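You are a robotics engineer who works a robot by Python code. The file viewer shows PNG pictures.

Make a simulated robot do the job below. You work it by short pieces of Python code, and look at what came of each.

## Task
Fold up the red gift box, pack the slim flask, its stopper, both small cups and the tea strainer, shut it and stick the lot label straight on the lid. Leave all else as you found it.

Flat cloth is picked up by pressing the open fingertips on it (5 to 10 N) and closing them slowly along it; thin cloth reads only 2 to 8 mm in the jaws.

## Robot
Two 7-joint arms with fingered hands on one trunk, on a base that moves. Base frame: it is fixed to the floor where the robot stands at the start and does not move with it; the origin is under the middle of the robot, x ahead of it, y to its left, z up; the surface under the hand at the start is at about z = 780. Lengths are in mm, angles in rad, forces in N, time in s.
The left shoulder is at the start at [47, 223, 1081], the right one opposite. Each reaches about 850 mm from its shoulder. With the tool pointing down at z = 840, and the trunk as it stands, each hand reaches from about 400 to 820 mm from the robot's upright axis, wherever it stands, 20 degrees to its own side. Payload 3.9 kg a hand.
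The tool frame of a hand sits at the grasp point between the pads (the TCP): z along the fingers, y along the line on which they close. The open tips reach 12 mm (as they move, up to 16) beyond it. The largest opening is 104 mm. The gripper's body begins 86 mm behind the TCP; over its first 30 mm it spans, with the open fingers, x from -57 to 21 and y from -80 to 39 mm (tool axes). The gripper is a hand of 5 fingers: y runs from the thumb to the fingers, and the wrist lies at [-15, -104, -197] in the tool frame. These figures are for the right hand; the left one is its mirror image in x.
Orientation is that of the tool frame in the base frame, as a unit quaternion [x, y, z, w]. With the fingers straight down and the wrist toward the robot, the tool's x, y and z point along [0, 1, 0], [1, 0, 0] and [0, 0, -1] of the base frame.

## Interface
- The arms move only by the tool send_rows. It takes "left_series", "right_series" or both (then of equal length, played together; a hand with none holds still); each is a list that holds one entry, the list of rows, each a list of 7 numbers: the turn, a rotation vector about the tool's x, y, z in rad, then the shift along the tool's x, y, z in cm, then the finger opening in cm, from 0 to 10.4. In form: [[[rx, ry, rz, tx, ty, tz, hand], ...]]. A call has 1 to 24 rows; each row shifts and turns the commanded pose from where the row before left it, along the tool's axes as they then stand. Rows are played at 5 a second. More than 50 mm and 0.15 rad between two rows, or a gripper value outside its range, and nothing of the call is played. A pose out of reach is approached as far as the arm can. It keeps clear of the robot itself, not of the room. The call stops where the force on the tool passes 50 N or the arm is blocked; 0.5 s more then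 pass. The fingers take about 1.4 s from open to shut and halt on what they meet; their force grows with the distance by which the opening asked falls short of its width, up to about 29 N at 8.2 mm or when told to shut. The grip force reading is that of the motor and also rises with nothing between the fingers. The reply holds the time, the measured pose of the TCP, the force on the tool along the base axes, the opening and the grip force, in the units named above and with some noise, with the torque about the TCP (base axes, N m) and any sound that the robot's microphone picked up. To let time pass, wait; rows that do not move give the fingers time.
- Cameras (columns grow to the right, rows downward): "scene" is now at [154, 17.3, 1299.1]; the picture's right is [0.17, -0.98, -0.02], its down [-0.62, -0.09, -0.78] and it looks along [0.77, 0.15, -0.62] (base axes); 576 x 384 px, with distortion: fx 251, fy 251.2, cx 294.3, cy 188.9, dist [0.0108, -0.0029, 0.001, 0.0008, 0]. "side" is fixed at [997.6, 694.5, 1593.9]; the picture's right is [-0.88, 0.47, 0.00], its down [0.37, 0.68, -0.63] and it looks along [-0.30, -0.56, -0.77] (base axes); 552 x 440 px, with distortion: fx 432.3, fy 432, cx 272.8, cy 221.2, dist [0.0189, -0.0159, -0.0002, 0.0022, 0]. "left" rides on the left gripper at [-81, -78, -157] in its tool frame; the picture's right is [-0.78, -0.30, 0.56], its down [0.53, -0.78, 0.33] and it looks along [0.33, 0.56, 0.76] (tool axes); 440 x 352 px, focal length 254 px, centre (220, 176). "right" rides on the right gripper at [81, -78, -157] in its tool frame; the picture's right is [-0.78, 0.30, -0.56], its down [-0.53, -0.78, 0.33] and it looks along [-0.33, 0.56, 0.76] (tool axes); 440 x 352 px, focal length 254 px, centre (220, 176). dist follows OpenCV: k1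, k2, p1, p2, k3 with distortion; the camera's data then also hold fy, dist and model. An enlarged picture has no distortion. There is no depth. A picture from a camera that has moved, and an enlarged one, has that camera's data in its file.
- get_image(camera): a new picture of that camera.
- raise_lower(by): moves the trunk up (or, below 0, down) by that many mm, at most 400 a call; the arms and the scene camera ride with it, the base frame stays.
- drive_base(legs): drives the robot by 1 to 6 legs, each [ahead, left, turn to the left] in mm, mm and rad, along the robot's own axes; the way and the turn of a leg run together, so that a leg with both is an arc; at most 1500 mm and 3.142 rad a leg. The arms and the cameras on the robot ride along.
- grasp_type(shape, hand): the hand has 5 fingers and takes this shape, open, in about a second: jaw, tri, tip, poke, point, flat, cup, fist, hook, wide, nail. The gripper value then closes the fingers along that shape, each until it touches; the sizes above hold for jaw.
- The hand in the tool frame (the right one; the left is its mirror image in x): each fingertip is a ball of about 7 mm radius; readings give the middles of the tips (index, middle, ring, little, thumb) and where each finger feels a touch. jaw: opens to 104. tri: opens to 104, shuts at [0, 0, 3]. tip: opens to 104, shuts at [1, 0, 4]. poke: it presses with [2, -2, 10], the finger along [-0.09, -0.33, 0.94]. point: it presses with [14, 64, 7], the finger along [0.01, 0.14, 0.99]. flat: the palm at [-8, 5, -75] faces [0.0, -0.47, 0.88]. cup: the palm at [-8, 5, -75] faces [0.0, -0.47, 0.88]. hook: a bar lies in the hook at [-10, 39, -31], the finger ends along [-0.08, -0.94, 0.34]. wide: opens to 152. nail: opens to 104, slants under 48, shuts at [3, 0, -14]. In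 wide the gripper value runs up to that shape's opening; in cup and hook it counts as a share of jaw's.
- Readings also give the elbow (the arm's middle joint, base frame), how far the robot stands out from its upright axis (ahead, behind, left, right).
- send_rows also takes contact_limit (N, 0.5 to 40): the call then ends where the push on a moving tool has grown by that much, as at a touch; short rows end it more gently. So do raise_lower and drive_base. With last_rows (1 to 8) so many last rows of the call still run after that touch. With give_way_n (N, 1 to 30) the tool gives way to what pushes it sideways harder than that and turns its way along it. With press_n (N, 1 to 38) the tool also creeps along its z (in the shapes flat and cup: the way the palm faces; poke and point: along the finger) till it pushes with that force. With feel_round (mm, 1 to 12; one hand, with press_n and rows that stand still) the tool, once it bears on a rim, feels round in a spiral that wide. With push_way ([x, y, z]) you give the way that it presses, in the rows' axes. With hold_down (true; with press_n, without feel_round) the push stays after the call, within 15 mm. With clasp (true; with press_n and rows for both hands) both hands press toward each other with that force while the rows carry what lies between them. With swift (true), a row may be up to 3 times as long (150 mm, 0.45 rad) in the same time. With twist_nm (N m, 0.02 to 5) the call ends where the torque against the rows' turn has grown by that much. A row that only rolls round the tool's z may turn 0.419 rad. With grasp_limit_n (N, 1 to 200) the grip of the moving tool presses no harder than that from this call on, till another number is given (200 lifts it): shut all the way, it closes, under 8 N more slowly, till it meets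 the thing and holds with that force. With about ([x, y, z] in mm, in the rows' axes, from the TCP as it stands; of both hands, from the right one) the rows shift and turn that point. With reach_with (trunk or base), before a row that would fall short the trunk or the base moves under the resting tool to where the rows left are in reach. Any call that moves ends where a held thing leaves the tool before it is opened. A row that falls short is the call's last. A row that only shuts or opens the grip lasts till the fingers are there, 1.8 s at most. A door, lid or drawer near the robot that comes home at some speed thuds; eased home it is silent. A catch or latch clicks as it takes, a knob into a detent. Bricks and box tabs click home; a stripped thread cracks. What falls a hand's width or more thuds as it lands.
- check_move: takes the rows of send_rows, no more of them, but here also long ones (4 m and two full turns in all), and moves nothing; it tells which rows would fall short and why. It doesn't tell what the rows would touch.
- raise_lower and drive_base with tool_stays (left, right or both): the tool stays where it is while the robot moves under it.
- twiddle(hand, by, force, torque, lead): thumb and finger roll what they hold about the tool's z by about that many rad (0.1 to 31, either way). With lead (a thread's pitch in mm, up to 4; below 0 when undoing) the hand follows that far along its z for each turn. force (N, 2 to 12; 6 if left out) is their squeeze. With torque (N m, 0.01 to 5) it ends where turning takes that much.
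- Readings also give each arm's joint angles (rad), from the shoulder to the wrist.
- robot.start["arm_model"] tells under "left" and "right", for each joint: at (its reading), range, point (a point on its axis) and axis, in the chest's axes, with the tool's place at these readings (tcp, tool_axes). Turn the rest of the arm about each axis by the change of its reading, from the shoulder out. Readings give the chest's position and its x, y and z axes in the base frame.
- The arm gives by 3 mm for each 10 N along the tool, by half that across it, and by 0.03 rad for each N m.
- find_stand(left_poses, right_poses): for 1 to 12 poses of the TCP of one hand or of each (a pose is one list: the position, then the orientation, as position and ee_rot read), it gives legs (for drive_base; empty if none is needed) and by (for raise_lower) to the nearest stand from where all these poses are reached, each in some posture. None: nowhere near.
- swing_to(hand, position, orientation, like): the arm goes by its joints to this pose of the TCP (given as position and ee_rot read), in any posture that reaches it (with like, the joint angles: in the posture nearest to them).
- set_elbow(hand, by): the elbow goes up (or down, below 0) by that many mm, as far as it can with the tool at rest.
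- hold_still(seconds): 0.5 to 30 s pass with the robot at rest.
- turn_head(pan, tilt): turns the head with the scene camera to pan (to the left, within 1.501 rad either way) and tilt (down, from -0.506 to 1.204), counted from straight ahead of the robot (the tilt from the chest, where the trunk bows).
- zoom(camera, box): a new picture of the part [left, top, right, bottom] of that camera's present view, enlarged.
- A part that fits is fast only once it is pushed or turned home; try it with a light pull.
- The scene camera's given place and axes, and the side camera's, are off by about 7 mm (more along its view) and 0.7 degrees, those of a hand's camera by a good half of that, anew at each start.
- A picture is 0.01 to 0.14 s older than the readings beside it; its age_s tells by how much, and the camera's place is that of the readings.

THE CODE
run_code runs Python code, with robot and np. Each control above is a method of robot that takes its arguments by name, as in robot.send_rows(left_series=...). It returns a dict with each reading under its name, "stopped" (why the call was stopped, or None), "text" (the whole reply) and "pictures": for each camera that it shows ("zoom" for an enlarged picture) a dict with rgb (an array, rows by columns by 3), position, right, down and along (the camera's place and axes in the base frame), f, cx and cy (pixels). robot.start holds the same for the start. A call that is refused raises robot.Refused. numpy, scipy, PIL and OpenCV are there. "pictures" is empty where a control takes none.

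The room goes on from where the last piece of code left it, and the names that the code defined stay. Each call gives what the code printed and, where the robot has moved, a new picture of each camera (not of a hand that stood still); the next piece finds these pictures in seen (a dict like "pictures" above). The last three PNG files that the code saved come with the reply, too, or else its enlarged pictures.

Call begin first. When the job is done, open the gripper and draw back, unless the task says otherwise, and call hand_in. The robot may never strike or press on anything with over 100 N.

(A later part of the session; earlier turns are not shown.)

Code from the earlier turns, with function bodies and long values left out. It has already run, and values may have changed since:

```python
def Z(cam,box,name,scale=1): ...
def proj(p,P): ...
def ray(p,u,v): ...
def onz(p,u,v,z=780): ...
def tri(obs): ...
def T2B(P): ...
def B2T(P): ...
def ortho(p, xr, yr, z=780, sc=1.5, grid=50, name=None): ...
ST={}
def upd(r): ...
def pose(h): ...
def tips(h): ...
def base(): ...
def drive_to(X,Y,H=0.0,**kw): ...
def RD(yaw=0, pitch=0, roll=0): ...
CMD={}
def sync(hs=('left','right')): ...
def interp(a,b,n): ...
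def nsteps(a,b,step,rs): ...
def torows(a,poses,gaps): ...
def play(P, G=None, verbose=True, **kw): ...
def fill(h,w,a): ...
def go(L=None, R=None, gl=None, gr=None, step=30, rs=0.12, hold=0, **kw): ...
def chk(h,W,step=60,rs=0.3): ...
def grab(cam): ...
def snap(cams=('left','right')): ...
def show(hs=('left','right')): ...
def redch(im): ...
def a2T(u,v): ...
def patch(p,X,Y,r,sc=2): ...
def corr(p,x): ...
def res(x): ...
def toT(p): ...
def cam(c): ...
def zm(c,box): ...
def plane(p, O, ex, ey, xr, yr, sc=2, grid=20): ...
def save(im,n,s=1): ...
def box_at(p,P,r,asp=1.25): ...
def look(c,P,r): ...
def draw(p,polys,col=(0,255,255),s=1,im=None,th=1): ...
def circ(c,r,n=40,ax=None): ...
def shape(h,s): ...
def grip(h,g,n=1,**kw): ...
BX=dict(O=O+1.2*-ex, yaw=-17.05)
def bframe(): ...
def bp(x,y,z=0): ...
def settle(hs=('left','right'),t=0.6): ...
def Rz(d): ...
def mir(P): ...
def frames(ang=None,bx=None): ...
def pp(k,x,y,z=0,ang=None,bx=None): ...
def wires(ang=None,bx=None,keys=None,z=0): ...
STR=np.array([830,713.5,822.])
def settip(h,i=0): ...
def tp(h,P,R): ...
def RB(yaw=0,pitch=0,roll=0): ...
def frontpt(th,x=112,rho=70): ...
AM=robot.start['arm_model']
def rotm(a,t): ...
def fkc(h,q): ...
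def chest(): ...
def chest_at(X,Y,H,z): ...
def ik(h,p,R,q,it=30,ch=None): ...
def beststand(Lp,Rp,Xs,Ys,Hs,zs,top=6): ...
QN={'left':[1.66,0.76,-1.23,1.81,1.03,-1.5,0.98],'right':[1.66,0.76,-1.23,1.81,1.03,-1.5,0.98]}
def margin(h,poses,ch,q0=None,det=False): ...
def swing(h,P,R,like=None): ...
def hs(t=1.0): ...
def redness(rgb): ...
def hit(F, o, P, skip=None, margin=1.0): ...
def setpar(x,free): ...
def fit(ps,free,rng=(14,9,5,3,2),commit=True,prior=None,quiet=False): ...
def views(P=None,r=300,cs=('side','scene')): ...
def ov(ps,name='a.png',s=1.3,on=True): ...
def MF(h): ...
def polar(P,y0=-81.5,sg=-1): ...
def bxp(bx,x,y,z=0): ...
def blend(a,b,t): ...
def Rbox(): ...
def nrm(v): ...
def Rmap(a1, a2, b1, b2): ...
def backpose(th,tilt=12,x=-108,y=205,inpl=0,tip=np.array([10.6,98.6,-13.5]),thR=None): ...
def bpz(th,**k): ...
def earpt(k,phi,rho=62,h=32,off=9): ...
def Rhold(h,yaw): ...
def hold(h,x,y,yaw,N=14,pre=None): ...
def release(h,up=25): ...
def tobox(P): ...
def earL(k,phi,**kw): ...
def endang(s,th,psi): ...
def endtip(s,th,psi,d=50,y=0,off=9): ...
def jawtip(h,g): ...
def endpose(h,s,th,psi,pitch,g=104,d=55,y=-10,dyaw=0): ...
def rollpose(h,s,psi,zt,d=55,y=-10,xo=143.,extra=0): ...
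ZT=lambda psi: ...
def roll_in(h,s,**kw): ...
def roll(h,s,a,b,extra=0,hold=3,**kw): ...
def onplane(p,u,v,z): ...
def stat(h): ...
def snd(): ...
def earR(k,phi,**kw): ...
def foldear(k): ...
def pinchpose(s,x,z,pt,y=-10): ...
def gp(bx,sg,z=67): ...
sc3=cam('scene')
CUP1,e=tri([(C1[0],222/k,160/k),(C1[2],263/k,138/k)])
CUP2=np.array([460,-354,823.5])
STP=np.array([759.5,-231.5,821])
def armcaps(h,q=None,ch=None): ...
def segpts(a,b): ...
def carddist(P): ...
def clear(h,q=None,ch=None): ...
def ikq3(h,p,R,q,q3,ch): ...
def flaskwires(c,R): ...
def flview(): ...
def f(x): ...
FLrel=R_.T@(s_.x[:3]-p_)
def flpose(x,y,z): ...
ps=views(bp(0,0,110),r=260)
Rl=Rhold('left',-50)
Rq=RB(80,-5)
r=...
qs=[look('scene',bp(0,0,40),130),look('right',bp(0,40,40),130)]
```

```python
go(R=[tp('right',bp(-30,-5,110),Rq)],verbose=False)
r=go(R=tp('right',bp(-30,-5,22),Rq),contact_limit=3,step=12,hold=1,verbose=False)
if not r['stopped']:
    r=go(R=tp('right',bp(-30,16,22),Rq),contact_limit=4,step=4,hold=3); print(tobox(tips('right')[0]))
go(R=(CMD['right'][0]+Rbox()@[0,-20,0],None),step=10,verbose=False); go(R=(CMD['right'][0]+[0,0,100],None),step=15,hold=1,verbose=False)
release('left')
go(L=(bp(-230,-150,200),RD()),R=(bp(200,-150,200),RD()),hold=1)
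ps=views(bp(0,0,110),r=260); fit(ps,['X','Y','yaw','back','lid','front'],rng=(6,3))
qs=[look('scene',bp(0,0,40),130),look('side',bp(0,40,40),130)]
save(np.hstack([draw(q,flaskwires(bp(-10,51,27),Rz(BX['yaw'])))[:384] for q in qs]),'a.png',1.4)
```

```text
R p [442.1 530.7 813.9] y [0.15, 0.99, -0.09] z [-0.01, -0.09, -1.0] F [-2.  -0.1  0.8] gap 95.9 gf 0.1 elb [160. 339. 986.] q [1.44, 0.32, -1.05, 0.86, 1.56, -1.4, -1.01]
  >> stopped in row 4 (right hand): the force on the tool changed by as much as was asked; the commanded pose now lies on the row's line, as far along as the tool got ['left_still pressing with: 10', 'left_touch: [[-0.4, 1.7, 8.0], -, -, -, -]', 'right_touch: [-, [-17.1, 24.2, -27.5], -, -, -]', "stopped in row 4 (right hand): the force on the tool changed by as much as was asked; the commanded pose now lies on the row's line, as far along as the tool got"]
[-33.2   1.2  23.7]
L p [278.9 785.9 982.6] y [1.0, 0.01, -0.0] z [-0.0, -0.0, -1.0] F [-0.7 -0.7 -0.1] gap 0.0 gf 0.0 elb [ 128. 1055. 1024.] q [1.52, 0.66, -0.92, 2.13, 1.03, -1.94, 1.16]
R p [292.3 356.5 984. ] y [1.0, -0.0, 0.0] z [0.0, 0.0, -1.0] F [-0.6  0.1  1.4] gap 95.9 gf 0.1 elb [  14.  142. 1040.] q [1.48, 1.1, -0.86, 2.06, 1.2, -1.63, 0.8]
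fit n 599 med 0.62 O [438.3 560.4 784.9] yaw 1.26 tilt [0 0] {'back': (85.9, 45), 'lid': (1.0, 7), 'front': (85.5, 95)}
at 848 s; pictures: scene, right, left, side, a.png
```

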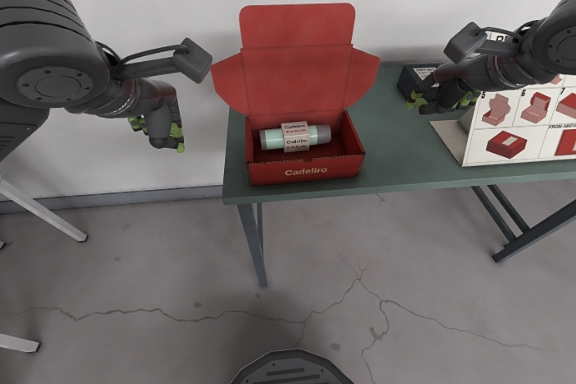

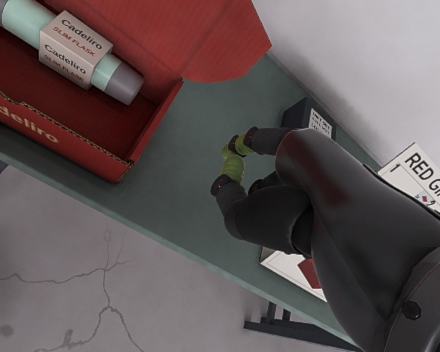

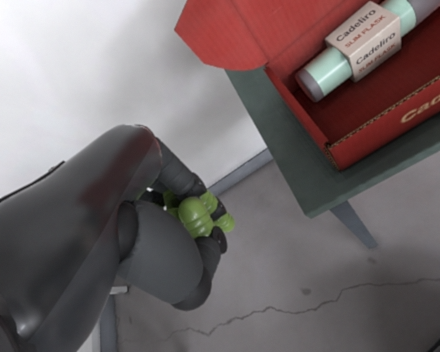

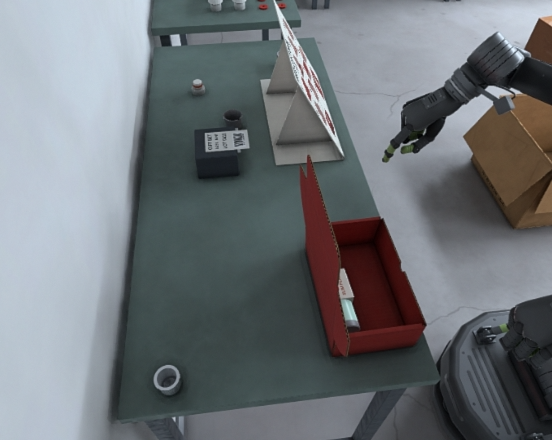

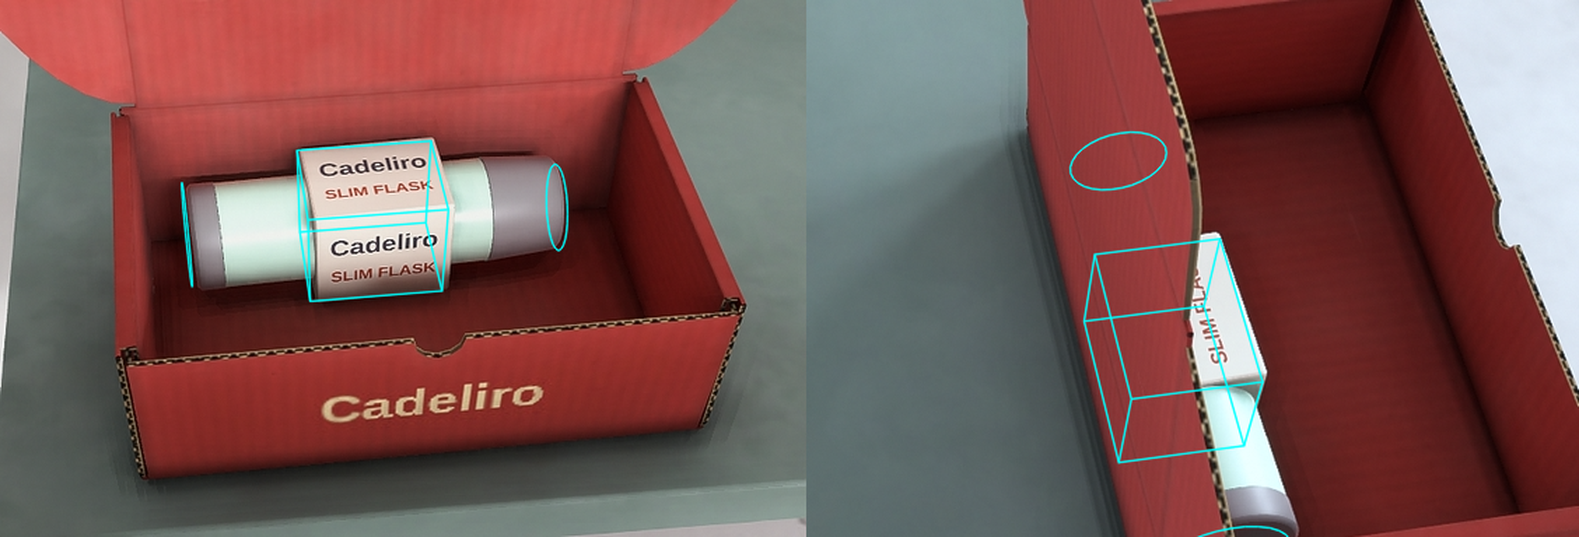

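```python
PST=np.r_[STP[:2],814.]; PC1=np.r_[CUP1[:2],812.]
for yw in (25,50):
  for st in [(95,-200,1160),(95,-260,1160),(120,-260,1200)]:
    ch=chest_at(st[0],st[1],0,st[2]); q,e,pts=ikq3('right',PST,RD(yw,0),QN['right'],-1.15,ch); print(yw,st,np.round(q,2).tolist(),round(e,1),clear('right',q,ch))
for yw,pt in ((-70,0),(-90,0),(-60,-10)):
  for st in [(90,0,1160),(90,100,1160),(60,150,1100)]:
    ch=chest_at(st[0],st[1],0,st[2]); q,e,pts=ikq3('left',PC1,RD(yw,pt),QN['left'],-1.15,ch); print(yw,pt,st,np.round(q,2).tolist(),round(e,1),clear('left',q,ch))
```

```text
25 (95, -200, 1160) [1.2, 0.16, -1.15, 0.9, 0.86, -0.92, 0.27] 0.0 {'upper': 136, 'fore': 51, 'wrist': 86, 'hand': 110, 'cam': 128}
25 (95, -260, 1160) [1.22, -0.0, -1.15, 0.75, 0.81, -0.91, 0.3] 0.0 {'upper': 141, 'fore': 53, 'wrist': 85, 'hand': 110, 'cam': 128}
25 (120, -260, 1200) [1.1, 0.01, -1.15, 0.77, 0.74, -0.86, 0.33] 0.0 {'upper': 145, 'fore': 53, 'wrist': 85, 'hand': 110, 'cam': 128}
50 (95, -200, 1160) [1.26, 0.12, -1.15, 0.66, 1.35, -0.9, -0.51] 0.0 {'upper': 123, 'fore': 69, 'wrist': 121, 'hand': 146, 'cam': 123}
50 (95, -260, 1160) [1.29, -0.06, -1.15, 0.47, 1.33, -0.87, -0.51] 0.0 {'upper': 126, 'fore': 69, 'wrist': 121, 'hand': 146, 'cam': 123}
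50 (120, -260, 1200) [1.18, -0.04, -1.15, 0.52, 1.29, -0.81, -0.5] 0.0 {'upper': 133, 'fore': 73, 'wrist': 121, 'hand': 146, 'cam': 123}
-70 0 (90, 0, 1160) [1.15, 0.18, -1.15, 1.05, 1.32, -1.02, -0.54] 0.0 {'upper': 77, 'fore': -23, 'wrist': 50, 'hand': 78, 'cam': 46}
-70 0 (90, 100, 1160) [1.2, -0.12, -1.15, 0.75, 1.25, -0.97, -0.54] 0.0 {'upper': 83, 'fore': -23, 'wrist': 50, 'hand': 78, 'cam': 46}
-70 0 (60, 150, 1100) [1.44, -0.34, -1.15, 0.41, 1.38, -0.99, -0.63] 0.0 {'upper': 77, 'fore': -35, 'wrist': 51, 'hand': 78, 'cam': 46}
-90 0 (90, 0, 1160) [1.22, 0.07, -1.15, 0.77, 1.57, -1.17, -1.08] 0.0 {'upper': 51, 'fore': -29, 'wrist': 89, 'hand': 113, 'cam': 65}
-90 0 (90, 100, 1160) [1.35, -0.36, -1.15, 0.13, 1.65, -1.12, -1.29] 0.8 {'upper': 60, 'fore': -45, 'wrist': 93, 'hand': 112, 'cam': 64}
-90 0 (60, 150, 1100) [1.49, -0.4, -1.15, 0.19, 1.63, -1.12, -1.14] 20.8 {'upper': 74, 'fore': -39, 'wrist': 68, 'hand': 91, 'cam': 47}
-60 -10 (90, 0, 1160) [1.18, 0.09, -1.15, 1.0, 1.12, -1.16, -0.27] 0.0 {'upper': 54, 'fore': -47, 'wrist': 46, 'hand': 74, 'cam': 47}
-60 -10 (90, 100, 1160) [1.25, -0.24, -1.15, 0.6, 1.09, -1.08, -0.32] 0.0 {'upper': 61, 'fore': -48, 'wrist': 47, 'hand': 74, 'cam': 47}
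-60 -10 (60, 150, 1100) [1.47, -0.4, -1.15, 0.37, 1.18, -1.08, -0.35] 12.9 {'upper': 72, 'fore': -48, 'wrist': 36, 'hand': 62, 'cam': 38}
at 848 s; pictures: none, as the robot has not moved
```

```python
print('leg foot',onplane(sc3,357,371,0),onplane(sc3,376,361,0))
out=[]
for h,yws,sts in (('right',(70,90,110),[(X,Y,H,z) for X in(40,80) for Y in(-250,-330,-400) for H in(20,40) for z in(1060,1160)]),('left',(-70,-90,-110),[(X,Y,H,z) for X in(40,100) for Y in(100,180,260) for H in(-20,-40) for z in(1100,1200)])):
  for yw in yws:
    for st in sts:
        ch=chest_at(st[0],st[1],np.radians(st[2]),st[3]); q,e,pts=ikq3(h,PC1,RD(yw,0),QN[h],-1.1,ch)
        if e<1 and q[3]>0.55 and q[1]>-0.25: out.append((min(clear(h,q,ch).values()),h,yw,st,np.round(q,2).tolist(),pts[3].round()))
out.sort(key=lambda o:-o[0])
for h in('right','left'):
    for o in [o for o in out if o[1]==h][:5]: print(o)
```

```text
leg foot [ 352.6 -493.9    0. ] [ 393.  -592.1    0. ]
(77, 'right', 110, (80, -330, 40, 1060), [1.42, 0.54, -1.1, 1.12, 1.63, -1.24, -0.78], array([ 580., -403.,  973.]))
(65, 'right', 90, (80, -250, 40, 1060), [1.32, 0.86, -1.1, 1.56, 1.47, -1.09, -0.28], array([ 582., -429.,  971.]))
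(65, 'right', 90, (80, -330, 40, 1060), [1.37, 0.61, -1.1, 1.33, 1.39, -1.12, -0.28], array([ 581., -428.,  965.]))
(64, 'right', 90, (80, -400, 40, 1060), [1.43, 0.38, -1.1, 1.04, 1.36, -1.11, -0.35], array([ 565., -423.,  971.]))
(61, 'right', 110, (80, -250, 40, 1060), [1.36, 0.79, -1.1, 1.38, 1.71, -1.22, -0.76], array([ 585., -405.,  973.]))
(92, 'left', -110, (100, 180, -40, 1100), [1.24, 0.73, -1.1, 1.34, 1.66, -1.16, -0.78], array([586., 331., 994.]))
(89, 'left', -110, (100, 260, -40, 1100), [1.31, 0.48, -1.1, 1.05, 1.6, -1.18, -0.82], array([577., 327., 995.]))
(88, 'left', -110, (100, 100, -40, 1100), [1.18, 0.97, -1.1, 1.53, 1.75, -1.13, -0.83], array([ 579.,  328., 1007.]))
(65, 'left', -90, (100, 100, -40, 1100), [1.14, 1.04, -1.1, 1.7, 1.51, -0.97, -0.34], array([ 572.,  351., 1009.]))
(65, 'left', -90, (100, 180, -40, 1100), [1.2, 0.8, -1.1, 1.52, 1.4, -1.03, -0.28], array([584., 355., 991.]))
at 848 s; pictures: none, as the robot has not moved
```

```python
shape('right','tri'); settle()
sp=cam('side')['position']; P0=np.array([280,430,1000.]); xt=nrm(sp-(P0+[0,0,40])); Rv=Rmap([1,0,0],[0,1,0],xt,[1,-0.4,0])
r=chk('right',(P0,Rv)); ims=[]
if 'every row' in r['text']:
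    go(R=(P0,Rv),hold=2,verbose=False)
    for shp,g in (('tri',62),('tri',36),('jaw',62),('point',104),('poke',104),('tip',10)):
        if ST['right_shape']!=shp: shape('right',shp)
        grip('right',g,6,verbose=False); p_,R_=pose('right'); q=look('side',p_+R_@[0,-10,-60],130)
        ims.append(plane(q,p_,R_[:,1],-R_[:,2],(-140,90),(-20,200),sc=2.2,grid=20))
    save(np.vstack([np.hstack(ims[:3]),np.hstack(ims[3:])]),'hand.png')
```

```text
right every row is in reach
right fingertips at the last pose, as now bent (base frame): [[460.0, 258.0, 996.0], [450.0, 251.0, 985.0], [373.0, 267.0, 1029.0], [361.0, 260.0, 1026.0], [381.0, 345.0, 1005.0]]
at 869 s; pictures: scene, right, side, hand.png
```

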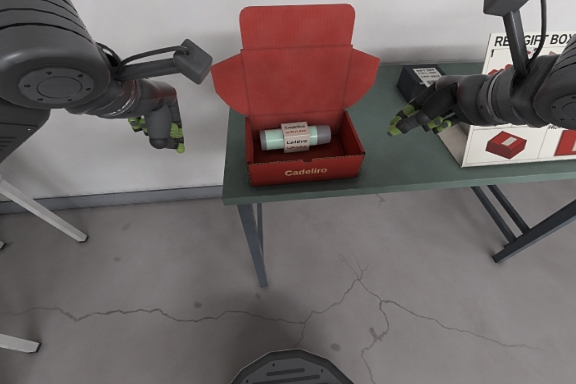

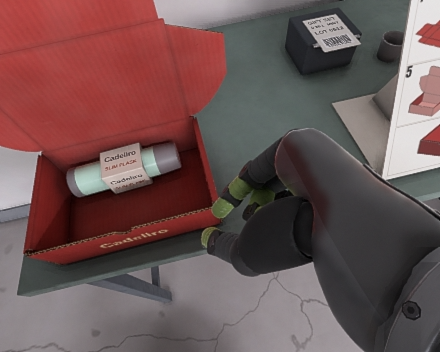

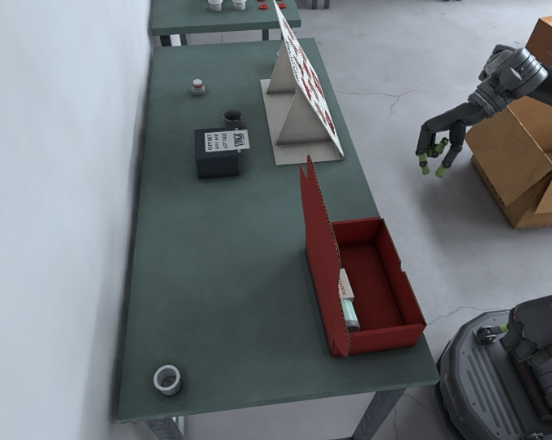

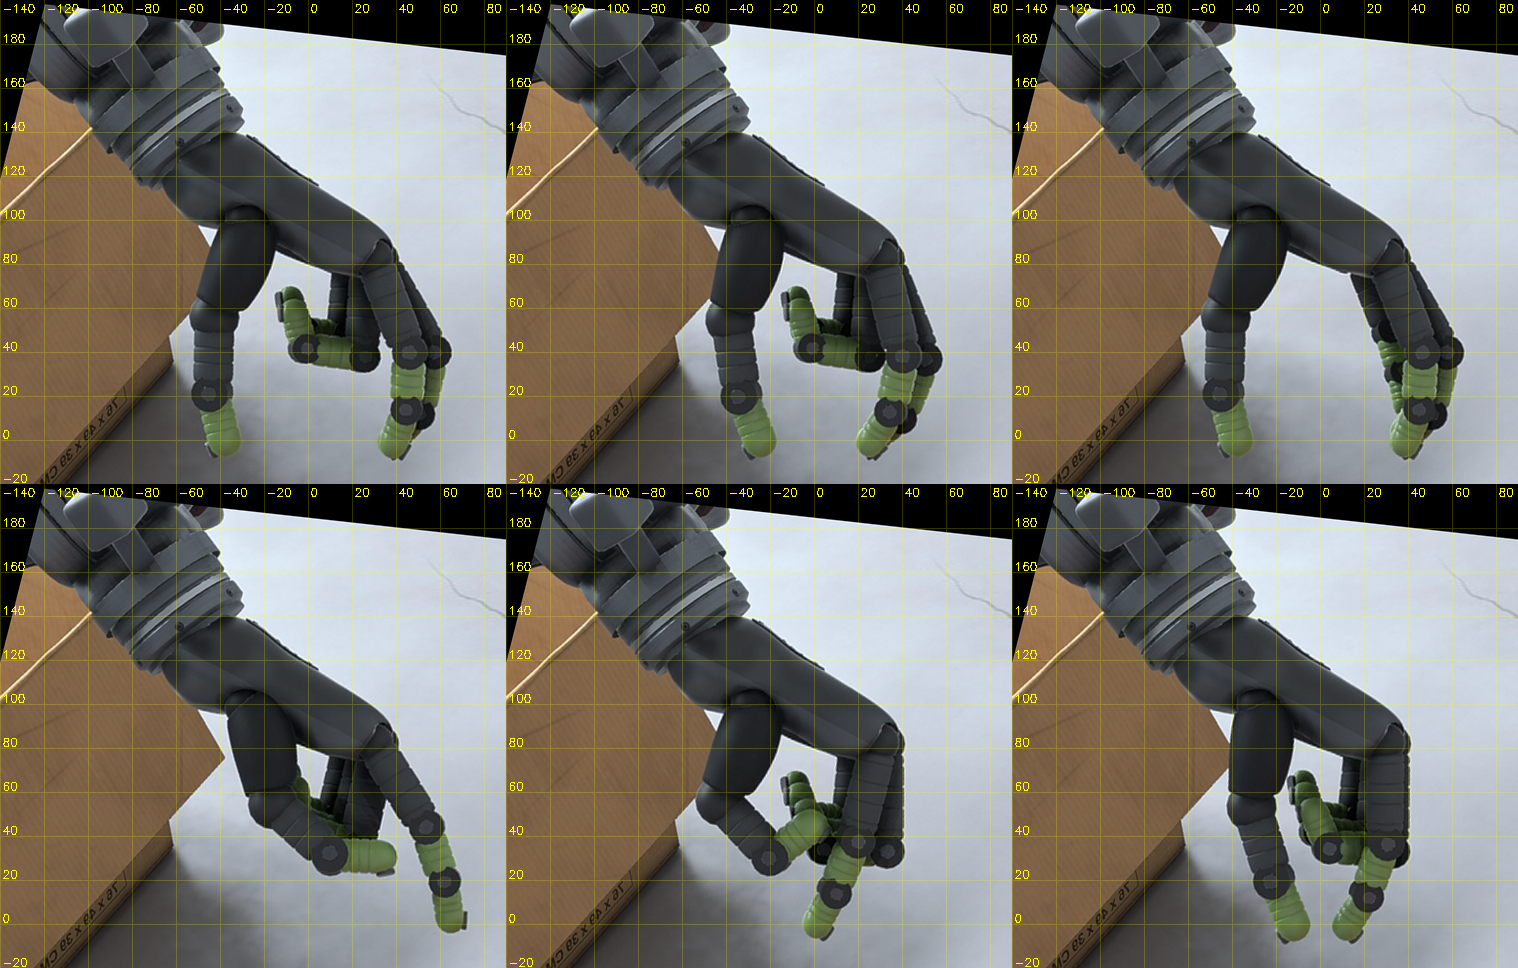

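```python
shape('right','tri'); settle()
x,y,h=base(); go(L=((x+420,y+250,1020),RD()),R=((x+440,y-250,1020),RD()),verbose=False)
upd(robot.raise_lower(by=140)); settle(); show(); print(chest()[0])
drive_to(-190,-250,0); drive_to(60,-260,np.radians(38)); upd(robot.turn_head(pan=-0.55,tilt=0.75)); settle(); show(); print(clear('left'),clear('right'))
```

```text
L p [ 225.5  899.7 1161.3] y [1.0, -0.0, 0.01] z [0.01, -0.0, -1.0] F [ 0.1 -0.1  0.2] gap 0.0 gf 0.1 elb [  13. 1137. 1179.] q [1.33, 0.99, -0.7, 2.16, 1.21, -1.85, 0.92]
R p [ 245.7  397.9 1159.9] y [1.0, 0.0, 0.0] z [0.0, -0.0, -1.0] F [-0.1 -0.3  0.4] gap 103.7 gf 0.0 elb [  24.  174. 1168.] q [1.31, 0.9, -0.69, 2.08, 1.13, -1.87, 0.86]
  >> None ['left_mean force: [0.1, -0.1, 0.18]', 'right_mean force: [0.12, 0.02, -0.25]']
[-219.5  648.3 1214. ]
base [-198.7 -236.2   -0. ] None
base [  64.9 -261.9    0.6] None
L p [ 246.8  197.5 1161.7] y [0.79, 0.61, 0.01] z [0.01, 0.0, -1.0] F [ 0.6 -0.2  0.2] gap 0.0 gf 0.1 elb [ -67.  254. 1180.] q [1.33, 0.99, -0.7, 2.16, 1.21, -1.85, 0.92]
R p [ 569.8 -186.5 1162.1] y [0.79, 0.62, 0.0] z [0.01, -0.0, -1.0] F [-0.1  0.8  0.9] gap 103.7 gf 0.0 elb [ 533. -498. 1169.] q [1.31, 0.9, -0.69, 2.08, 1.13, -1.87, 0.86]
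  >> None ['left_mean force: [0.03, -0.24, 0.1]', 'right_mean force: [-0.15, -0.23, 0.31]']
{'upper': 517, 'fore': 433, 'wrist': 420, 'hand': 306, 'cam': 371} {'upper': 190, 'fore': 187, 'wrist': 247, 'hand': 162, 'cam': 254}
at 887 s; pictures: scene, right, left, side
```

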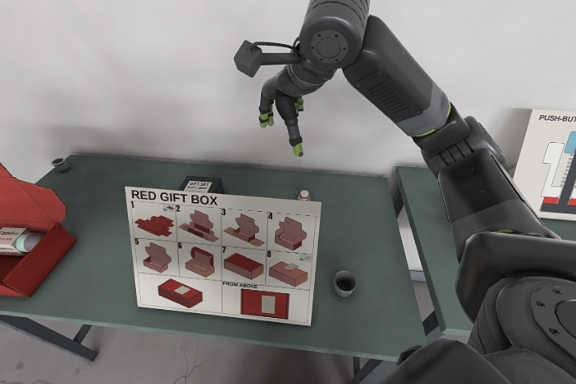

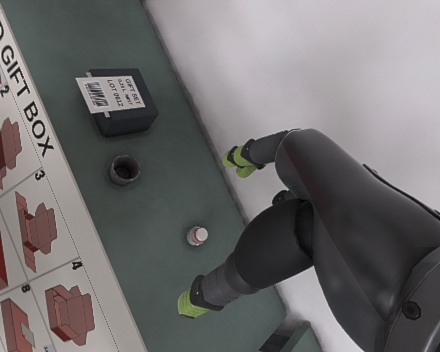

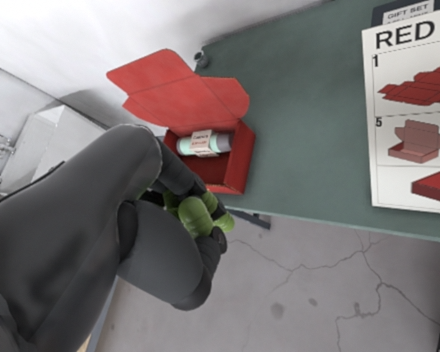

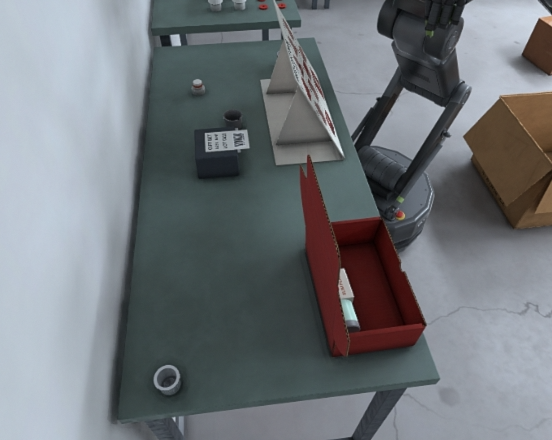

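```python
show()
print(base(), chest())
```

```text
L p [ 246.8  197.5 1161.7] y [0.79, 0.61, 0.01] z [0.01, 0.0, -1.0] F [ 0.6 -0.2  0.2] gap 0.0 gf 0.1 elb [ -67.  254. 1180.] q [1.33, 0.99, -0.7, 2.16, 1.21, -1.85, 0.92]
R p [ 569.8 -186.5 1162.1] y [0.79, 0.62, 0.0] z [0.01, -0.0, -1.0] F [-0.1  0.8  0.9] gap 103.7 gf 0.0 elb [ 533. -498. 1169.] q [1.31, 0.9, -0.69, 2.08, 1.13, -1.87, 0.86]
  >> None ['left_mean force: [0.03, -0.24, 0.1]', 'right_mean force: [-0.15, -0.23, 0.31]']
(np.float64(64.87634367735046), np.float64(-261.9253901993053), np.float64(0.6457551306747922)) (array([  49. , -275.9, 1215.1]), array([[ 0.8, -0.6,  0. ],
       [ 0.6,  0.8,  0. ],
       [-0. , -0. ,  1. ]]))
at 887 s; pictures: none, as the robot has not moved
```

```python
views()
print(STP,PST,CUP1,PC1,CUP2,STR)
print(clear('right'))
```

```text
[ 759.5 -231.5  821. ] [ 759.5 -231.5  814. ] [659.9 -38.4 823.5] [659.9 -38.4 812. ] [ 460.  -354.   823.5] [830.  713.5 822. ]
{'upper': 190, 'fore': 187, 'wrist': 247, 'hand': 162, 'cam': 254}
at 887 s; pictures: 928_zoom.png, 930_zoom.png
```

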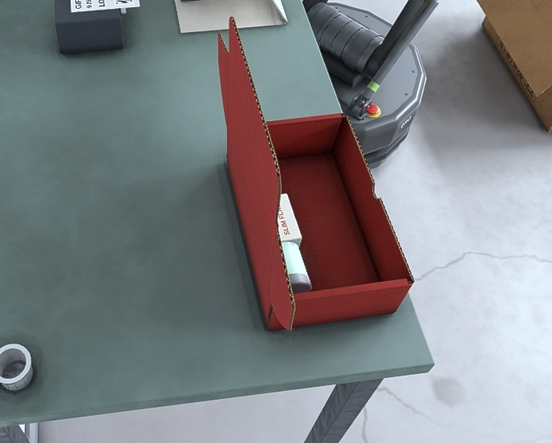

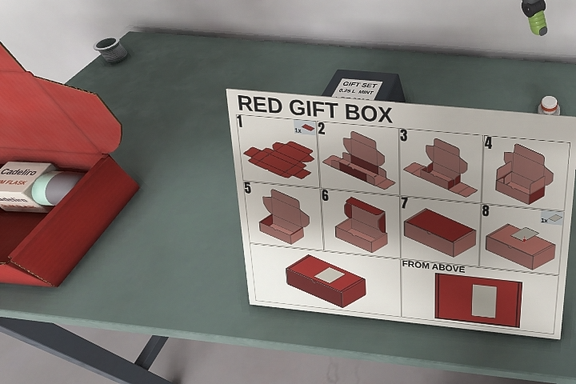

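```python
for yaw in (40,50,60):
  for z in (1160,1100,1060):
    ch=chest_at(*base(),z) if False else None
r=chk('right',[(np.array([700,-231.5,1150]),RD(50)),(np.array([740,-231.5,1050]),RD(50)),(np.array([759.5,-231.5,950]),RD(50)),(np.array([759.5,-231.5,814]),RD(50))])
```

```text
right every row is in reach
right fingertips at the last pose, as now bent (base frame): [[672.0, -455.0, 809.0], [682.0, -471.0, 808.0], [631.0, -517.0, 867.0], [636.0, -527.0, 874.0], [574.0, -520.0, 810.0]]
at 887 s; pictures: scene, side
```

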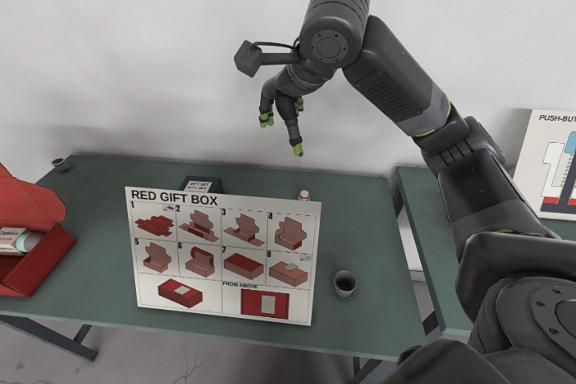

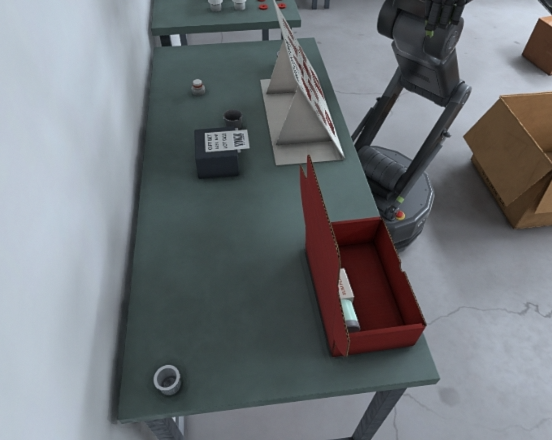

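```python
def simpath(h,W,chs=None,q=None,pr=True):
    q=np.array(ST[h+'_joint angles'] if q is None else q); cur=CMD[h]; out=[]
    for k,w in enumerate(W):
        ch=chest() if chs is None else chs[k]
        t=fill(h,w,cur); n=max(1,nsteps(cur,t,40,0.15)); worst={}
        for p,R in interp(cur,t,n):
            q,err,pts=ik(h,p,R,q,ch=ch); c=clear(h,q,ch)
            for kk,v in c.items(): worst[kk]=min(worst.get(kk,999),v)
        cur=t; rg=AM[h]['rg']; mj=np.minimum(q-rg[:,0],rg[:,1]-q).min()
        if pr: print(np.round(t[0]),'err',round(err,1),'mj',round(mj,2),'elb',pts[3].round(),worst)
        out.append((err,mj,worst))
    return q,out
b=base()
for z in (1214,1160,1110):
    print(z)
    W=[(np.array([720,-231.5,1140]),RD(50)),(np.array([759.5,-231.5,1000]),RD(50)),(np.array([759.5,-231.5,900]),RD(50)),(np.array([759.5,-231.5,814]),RD(50))]
    simpath('right',W,[chest()]+[chest_at(*b,z)]*3)
```

```text
1214
[ 720. -232. 1140.] err 0.0 mj 0.72 elb [ 514. -563. 1234.] {'upper': 253, 'fore': 233, 'wrist': 238, 'hand': 171, 'cam': 236}
[ 760. -232. 1000.] err 0.0 mj 1.03 elb [ 513. -556. 1183.] {'upper': 237, 'fore': 177, 'wrist': 167, 'hand': 190, 'cam': 144}
[ 760. -232.  900.] err 0.0 mj 1.18 elb [ 509. -548. 1143.] {'upper': 219, 'fore': 132, 'wrist': 118, 'hand': 150, 'cam': 104}
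[ 760. -232.  814.] err 0.0 mj 1.15 elb [ 504. -529. 1104.] {'upper': 194, 'fore': 115, 'wrist': 111, 'hand': 143, 'cam': 105}
1160
[ 720. -232. 1140.] err 0.0 mj 0.72 elb [ 514. -563. 1234.] {'upper': 253, 'fore': 233, 'wrist': 238, 'hand': 171, 'cam': 236}
[ 760. -232. 1000.] err 0.0 mj 0.92 elb [ 520. -558. 1150.] {'upper': 216, 'fore': 172, 'wrist': 167, 'hand': 190, 'cam': 144}
[ 760. -232.  900.] err 0.0 mj 1.06 elb [ 516. -559. 1112.] {'upper': 209, 'fore': 132, 'wrist': 117, 'hand': 150, 'cam': 104}
[ 760. -232.  814.] err 0.0 mj 1.16 elb [ 514. -548. 1077.] {'upper': 196, 'fore': 122, 'wrist': 110, 'hand': 143, 'cam': 105}
1110
[ 720. -232. 1140.] err 0.0 mj 0.72 elb [ 514. -563. 1234.] {'upper': 253, 'fore': 233, 'wrist': 238, 'hand': 171, 'cam': 236}
[ 760. -232. 1000.] err 0.0 mj 0.82 elb [ 528. -555. 1120.] {'upper': 197, 'fore': 167, 'wrist': 167, 'hand': 190, 'cam': 144}
[ 760. -232.  900.] err 0.0 mj 0.99 elb [ 523. -564. 1082.] {'upper': 197, 'fore': 132, 'wrist': 117, 'hand': 150, 'cam': 104}
[ 760. -232.  814.] err 0.0 mj 1.03 elb [ 521. -559. 1050.] {'upper': 191, 'fore': 125, 'wrist': 110, 'hand': 143, 'cam': 105}
at 887 s; pictures: none, as the robot has not moved
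```

```python
r=go(R=[(np.array([720,-231.5,1140]),RD(50)),(np.array([759.5,-231.5,1000]),RD(50))],gr=70,step=35)
print(clear('right'))
r=go(R=[(np.array([759.5,-231.5,880]),RD(50))],gr=70,step=30,hold=2)
print(clear('right')); print(tips('right'))
p=look('right',np.array([759.5,-231.5,815]),70)
p2=look('side',np.array([759.5,-231.5,830]),90)
```

```text
R p [ 762.9 -229.5  997.8] y [0.64, 0.77, -0.01] z [-0.01, -0.0, -1.0] F [-0.8 -0.5  0.7] gap 69.9 gf 0.0 elb [ 513. -539. 1120.] q [1.0, 0.99, -0.73, 1.43, 1.18, -1.2, 0.04]
{'upper': 207, 'fore': 160, 'wrist': 169, 'hand': 190, 'cam': 144}
R p [ 763.8 -233.2  879.9] y [0.64, 0.77, -0.01] z [-0.01, -0.0, -1.0] F [0.5 0.1 0.2] gap 69.9 gf 0.0 elb [ 496. -540. 1080.] q [0.8, 0.95, -0.75, 1.34, 1.13, -0.96, -0.02]
  >> None ['left_mean force: [0.14, -0.03, 0.3]', 'right_mean force: [-0.1, -0.02, -0.14]']
{'upper': 202, 'fore': 122, 'wrist': 117, 'hand': 148, 'cam': 105}
[[ 783.6 -195.1  875.4]
 [ 798.1 -207.2  875.7]
 [ 779.7 -253.8  935.3]
 [ 786.9 -262.1  941.3]
 [ 736.  -266.1  876.7]]
at 892 s; pictures: scene, right, side, 936_zoom.png, 938_zoom.png
```

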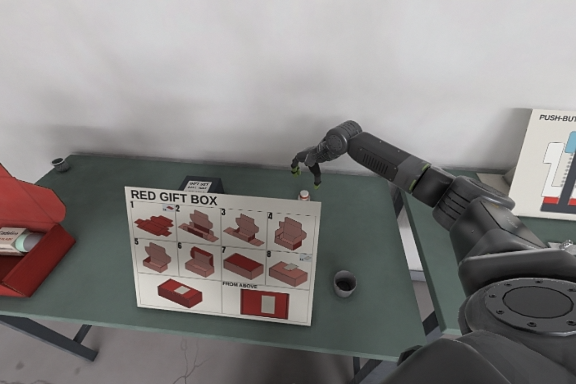

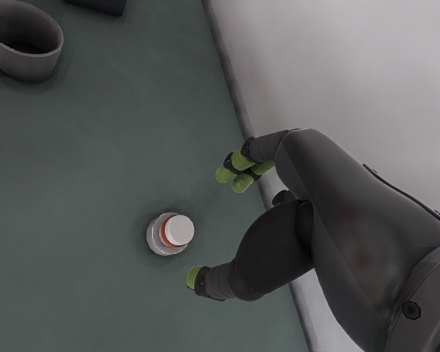

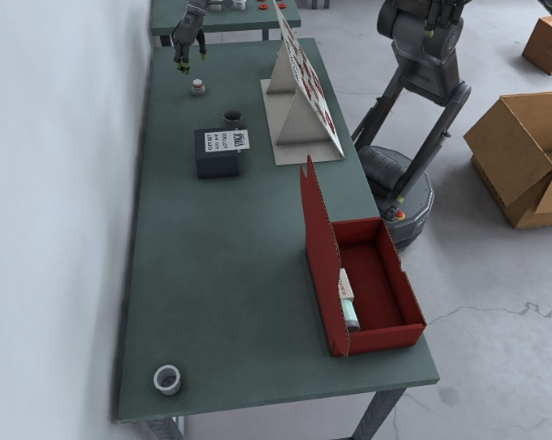

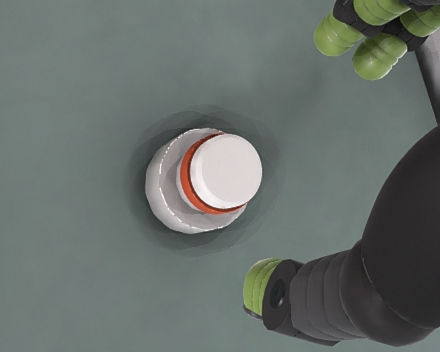

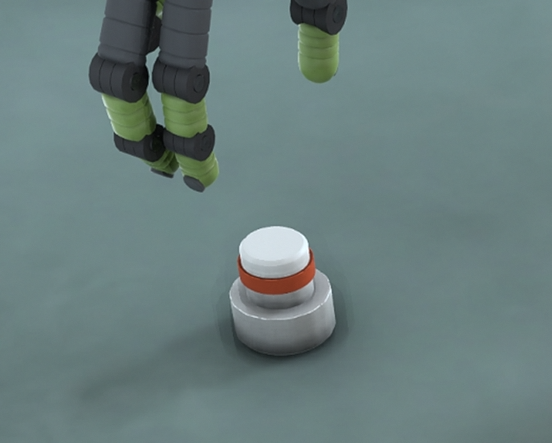

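```python
print(onplane(p,226.5,170.5,821), onplane(p2,274,245,821))
print(CMD['right'][0])
```

```text
[ 760.  -230.7  821. ] [ 761.2 -228.8  821. ]
[ 759.5 -231.5  880. ]
at 892 s; pictures: none, as the robot has not moved
```

```python
settle()
print(pose('right')[0])
PST=np.array([760,-230.7,809.0])
r=go(R=[(PST+[0,0,45],RD(50))],gr=60,step=20,hold=2)
print(pose('right')[0]-CMD['right'][0]); print(tips('right'))
```

```text
[ 763.7 -233.2  879.7]
R p [ 758.6 -230.5  852.6] y [0.64, 0.77, 0.01] z [0.0, 0.01, -1.0] F [-0.4  0.3  1.5] gap 59.7 gf 0.0 elb [ 494. -539. 1070.] q [0.75, 0.92, -0.76, 1.32, 1.11, -0.89, -0.02]
  >> None ['left_mean force: [-0.16, 0.06, 0.15]', 'right_mean force: [0.33, -0.08, 0.13]']
[-1.4  0.2 -1.4]
[[ 775.2 -195.9  848.7]
 [ 789.7 -208.1  848.9]
 [ 774.  -251.7  907.9]
 [ 781.  -259.8  914.1]
 [ 735.3 -259.2  848.8]]
at 893 s; pictures: scene, right, side
```

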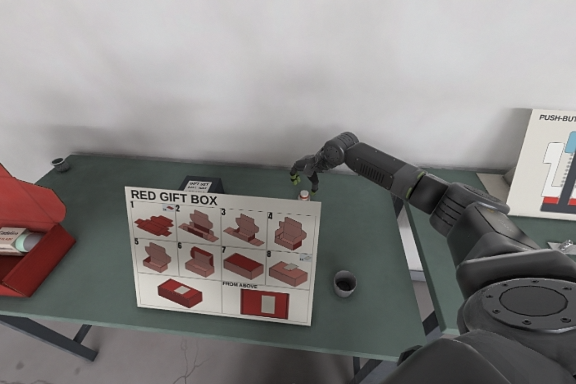

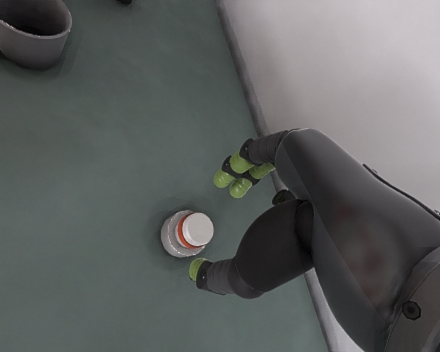

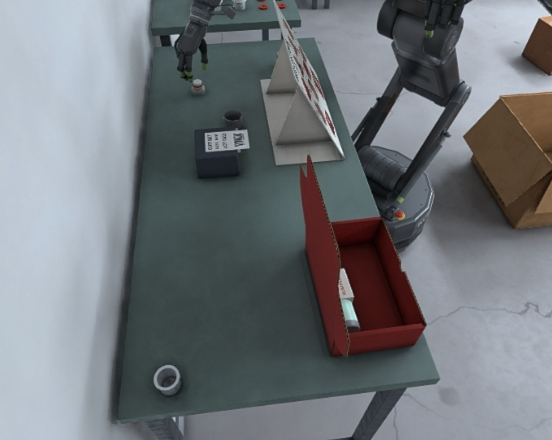

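```python
PST=np.array([760.8,-230.7,817.0])
r=go(R=[(PST,RD(50))],gr=56,step=12,hold=1,contact_limit=4)
if not r['stopped']:
    r=grip('right',0,n=3,grasp_limit_n=8)
    print(r['text'])
    p=look('side',np.array([759.5,-231.5,820]),70)
```

```text
R p [ 758.7 -229.8  816.5] y [0.64, 0.77, 0.01] z [0.0, 0.01, -1.0] F [ 1.   0.6 -0.3] gap 55.9 gf 0.1 elb [ 488. -528. 1054.] q [0.72, 0.88, -0.76, 1.25, 1.11, -0.82, -0.06]
R p [ 758.9 -229.6  817. ] y [0.64, 0.77, 0.01] z [0.0, 0.01, -1.0] F [0.8 0.3 1. ] gap 20.6 gf 7.9 elb [ 488. -528. 1054.] q [0.72, 0.88, -0.76, 1.25, 1.11, -0.82, -0.06]
  >> None ['left_mean force: [0.04, -0.06, -0.03]', 'right_mean force: [0.04, 0.09, -0.07]', 'right_touch: [[7.0, 11.9, 4.7], [-6.5, 12.9, 4.1], -, -, [0.9, -16.5, 3.0]]']
time_s: 897.3
left_position: [302.9, 94.1, 1162.0]
left_ee_rot: [0.598, 0.801, 0.001, 0.003]
left_contact_force: [0.3, 0.1, -0.2]
left_mean force: [0.04, -0.06, -0.03]
left_ft_torque: [-0.03, -0.01, 0.03]
left_finger_gap: 0.0
left_gripper_force: 0.0
left_shape: poke
left_fingertips: [[-1.6, 0.6, 3.1], [9.0, -3.9, -47.0], [25.1, -6.8, -55.2], [36.8, -9.7, -61.2], [-6.2, -3.1, -40.8]]
left_joint angles: [1.33, 0.986, -0.702, 2.155, 1.21, -1.855, 0.913]
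left_elbow: [30.8, 258.3, 1178.3]
right_position: [623.6, -489.6, 817.0]
right_ee_rot: [0.509, 0.861, 0.004, 0.001]
right_contact_force: [0.9, 0.0, 1.0]
right_mean force: [0.04, 0.09, -0.07]
right_ft_torque: [-0.02, 0.0, 0.02]
right_finger_gap: 20.6
right_gripper_force: 7.9
right_shape: tri
right_fingertips: [[9.5, 16.4, 3.8], [-8.3, 18.2, 4.0], [-25.2, -7.0, -61.1], [-36.4, -8.3, -67.6], [0.8, -21.6, 2.7]]
right_touch: [[7.0, 11.9, 4.7], [-6.5, 12.9, 4.1], -, -, [0.9, -16.5, 3.0]]
right_joint angles: [0.717, 0.881, -0.764, 1.246, 1.107, -0.817, -0.065]
right_elbow: [262.5, -668.8, 1054.3]
right joints allow a turn about the tool's z of: [2.269, -0.873]
trunk travel left (down, up): [-328.0, 63.0]
robot x, y, heading: [-34.7, -267.6, 0.274]
stands out: [625.0, 350.0, 568.0, 543.0]
chest position: [-54.3, -275.2, 1214.7]
chest axes: [[0.9607, 0.277, -0.0171], [-0.277, 0.9609, 0.0003], [0.0165, 0.0044, 0.9999]]
head pan, tilt: [-0.55, 0.749]
at 897 s; pictures: scene, right, side, 946_zoom.png
```

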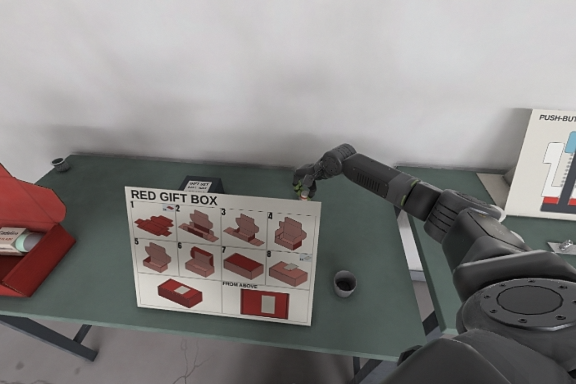

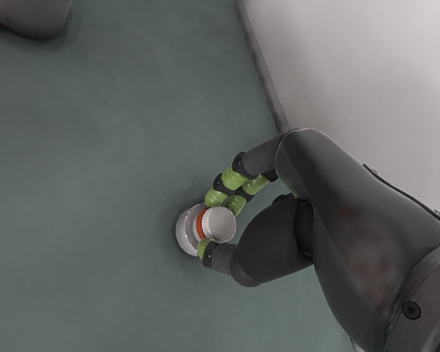

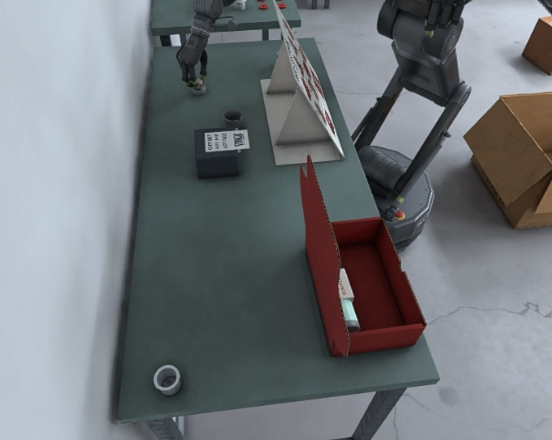

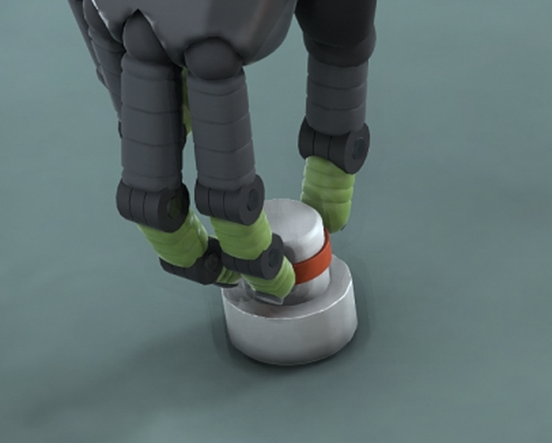

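```python
r=go(R=[(PST+[0,0,30],RD(50))],step=10,hold=3)
p=look('side',np.array([759.5,-231.5,840]),70)
print(ST['right_finger_gap'])
```

```text
R p [ 759.1 -228.8  847.2] y [0.64, 0.77, 0.01] z [0.0, 0.01, -1.0] F [ 0.5  0.7 -0.3] gap 20.0 gf 7.1 elb [ 490. -535. 1067.] q [0.74, 0.91, -0.75, 1.31, 1.1, -0.88, -0.03]
  >> None ['left_mean force: [-0.28, -0.16, -0.03]', 'right_mean force: [0.35, 0.51, -0.1]', 'right_touch: [[5.8, 11.7, 4.2], [-5.7, 13.4, 4.3], -, -, [-0.5, -16.3, 4.6]]']
20.0
at 899 s; pictures: scene, right, side, 950_zoom.png
```

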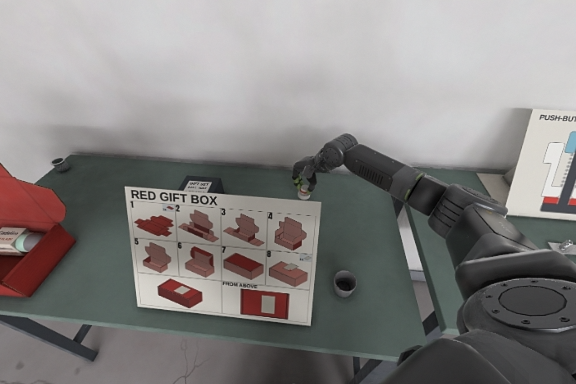

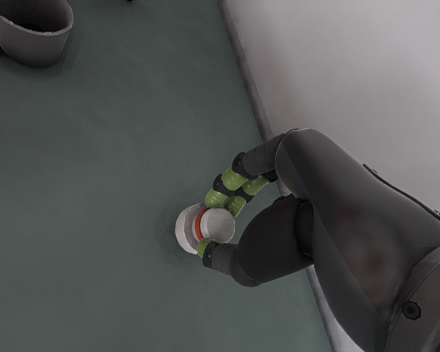

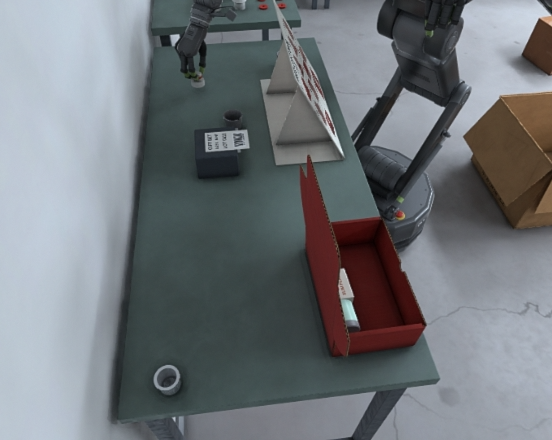

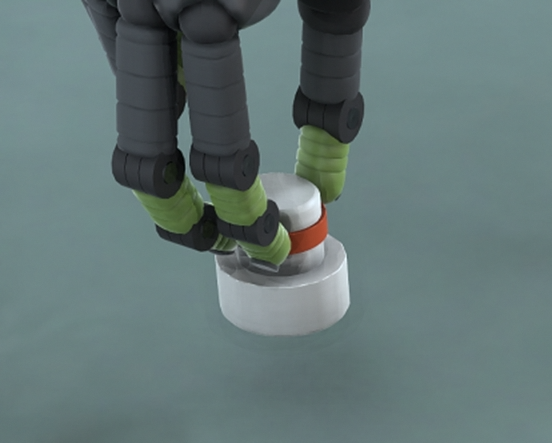

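```python
r=go(R=[(np.array([759.5,-231.5,1000]),RD(50)),(np.array([720,-231.5,1160]),RD(50)),(np.array([570,-186.5,1165]),RD(38))],step=30,hold=2)
print(clear('right'))
Rp=[(bp(-92,-30,200),RB(0)),(bp(-92,-30,35),RB(0)),(bp(-36,-30,150),RB(40)),(bp(-36,-30,35),RB(40)),(bp(30,-30,35),RB(40))]
```

```text
R p [ 568.8 -186.8 1163.9] y [0.79, 0.61, 0.01] z [0.0, 0.01, -1.0] F [-0.  -0.2  0.5] gap 19.9 gf 8.2 elb [ 535. -507. 1184.] q [1.38, 0.93, -0.78, 2.08, 1.18, -1.82, 0.89]
  >> None ['left_mean force: [0.18, -0.07, -0.08]', 'right_mean force: [-0.18, -0.05, -0.64]', 'right_touch: [[7.4, 10.2, 5.1], [-6.8, 12.7, 4.7], -, -, [0.8, -16.3, 4.3]]']
{'upper': 204, 'fore': 200, 'wrist': 250, 'hand': 164, 'cam': 257}
at 903 s; pictures: scene, right, side
```

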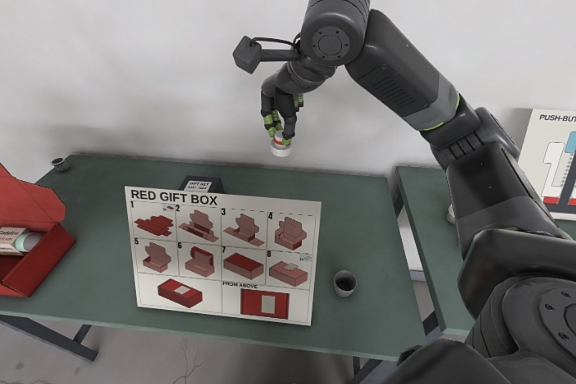

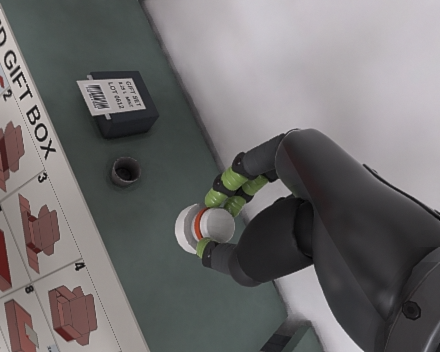

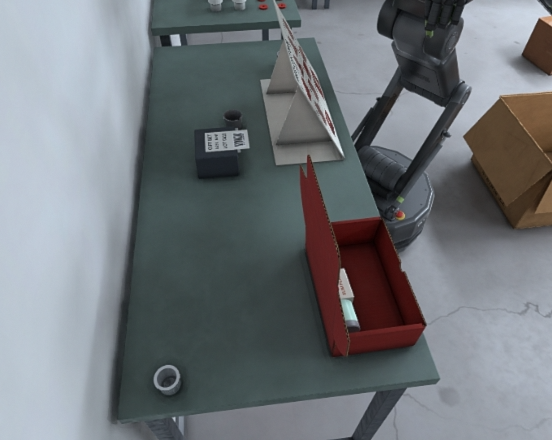

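```python
LABV1=look('right',np.array([700,120,860]),110)
LABV2=look('side',np.array([700,120,850]),110)
o=beststand([],Rp,[-200,-150,-100],[600,700,800],[0,15],[1140,1214],top=10)
```

```text
[0.6, 9.0, 0.6, -200.0, 600.0, 15.0, 1214.0]
[0.6, 9.0, 0.6, -200.0, 700.0, 0.0, 1140.0]
[0.6, 9.0, 0.6, -200.0, 700.0, 15.0, 1214.0]
[0.6, 9.0, 0.6, -200.0, 800.0, 0.0, 1140.0]
[0.6, 9.0, 0.6, -200.0, 800.0, 15.0, 1140.0]
[0.6, 9.0, 0.6, -200.0, 800.0, 15.0, 1214.0]
[0.6, 9.0, 0.6, -150.0, 700.0, 0.0, 1140.0]
[0.6, 9.0, 0.6, -150.0, 700.0, 0.0, 1214.0]
[0.6, 9.0, 0.6, -150.0, 800.0, 0.0, 1140.0]
[0.6, 9.0, 0.6, -150.0, 800.0, 0.0, 1214.0]
at 903 s; pictures: 955_zoom.png, 957_zoom.png
```

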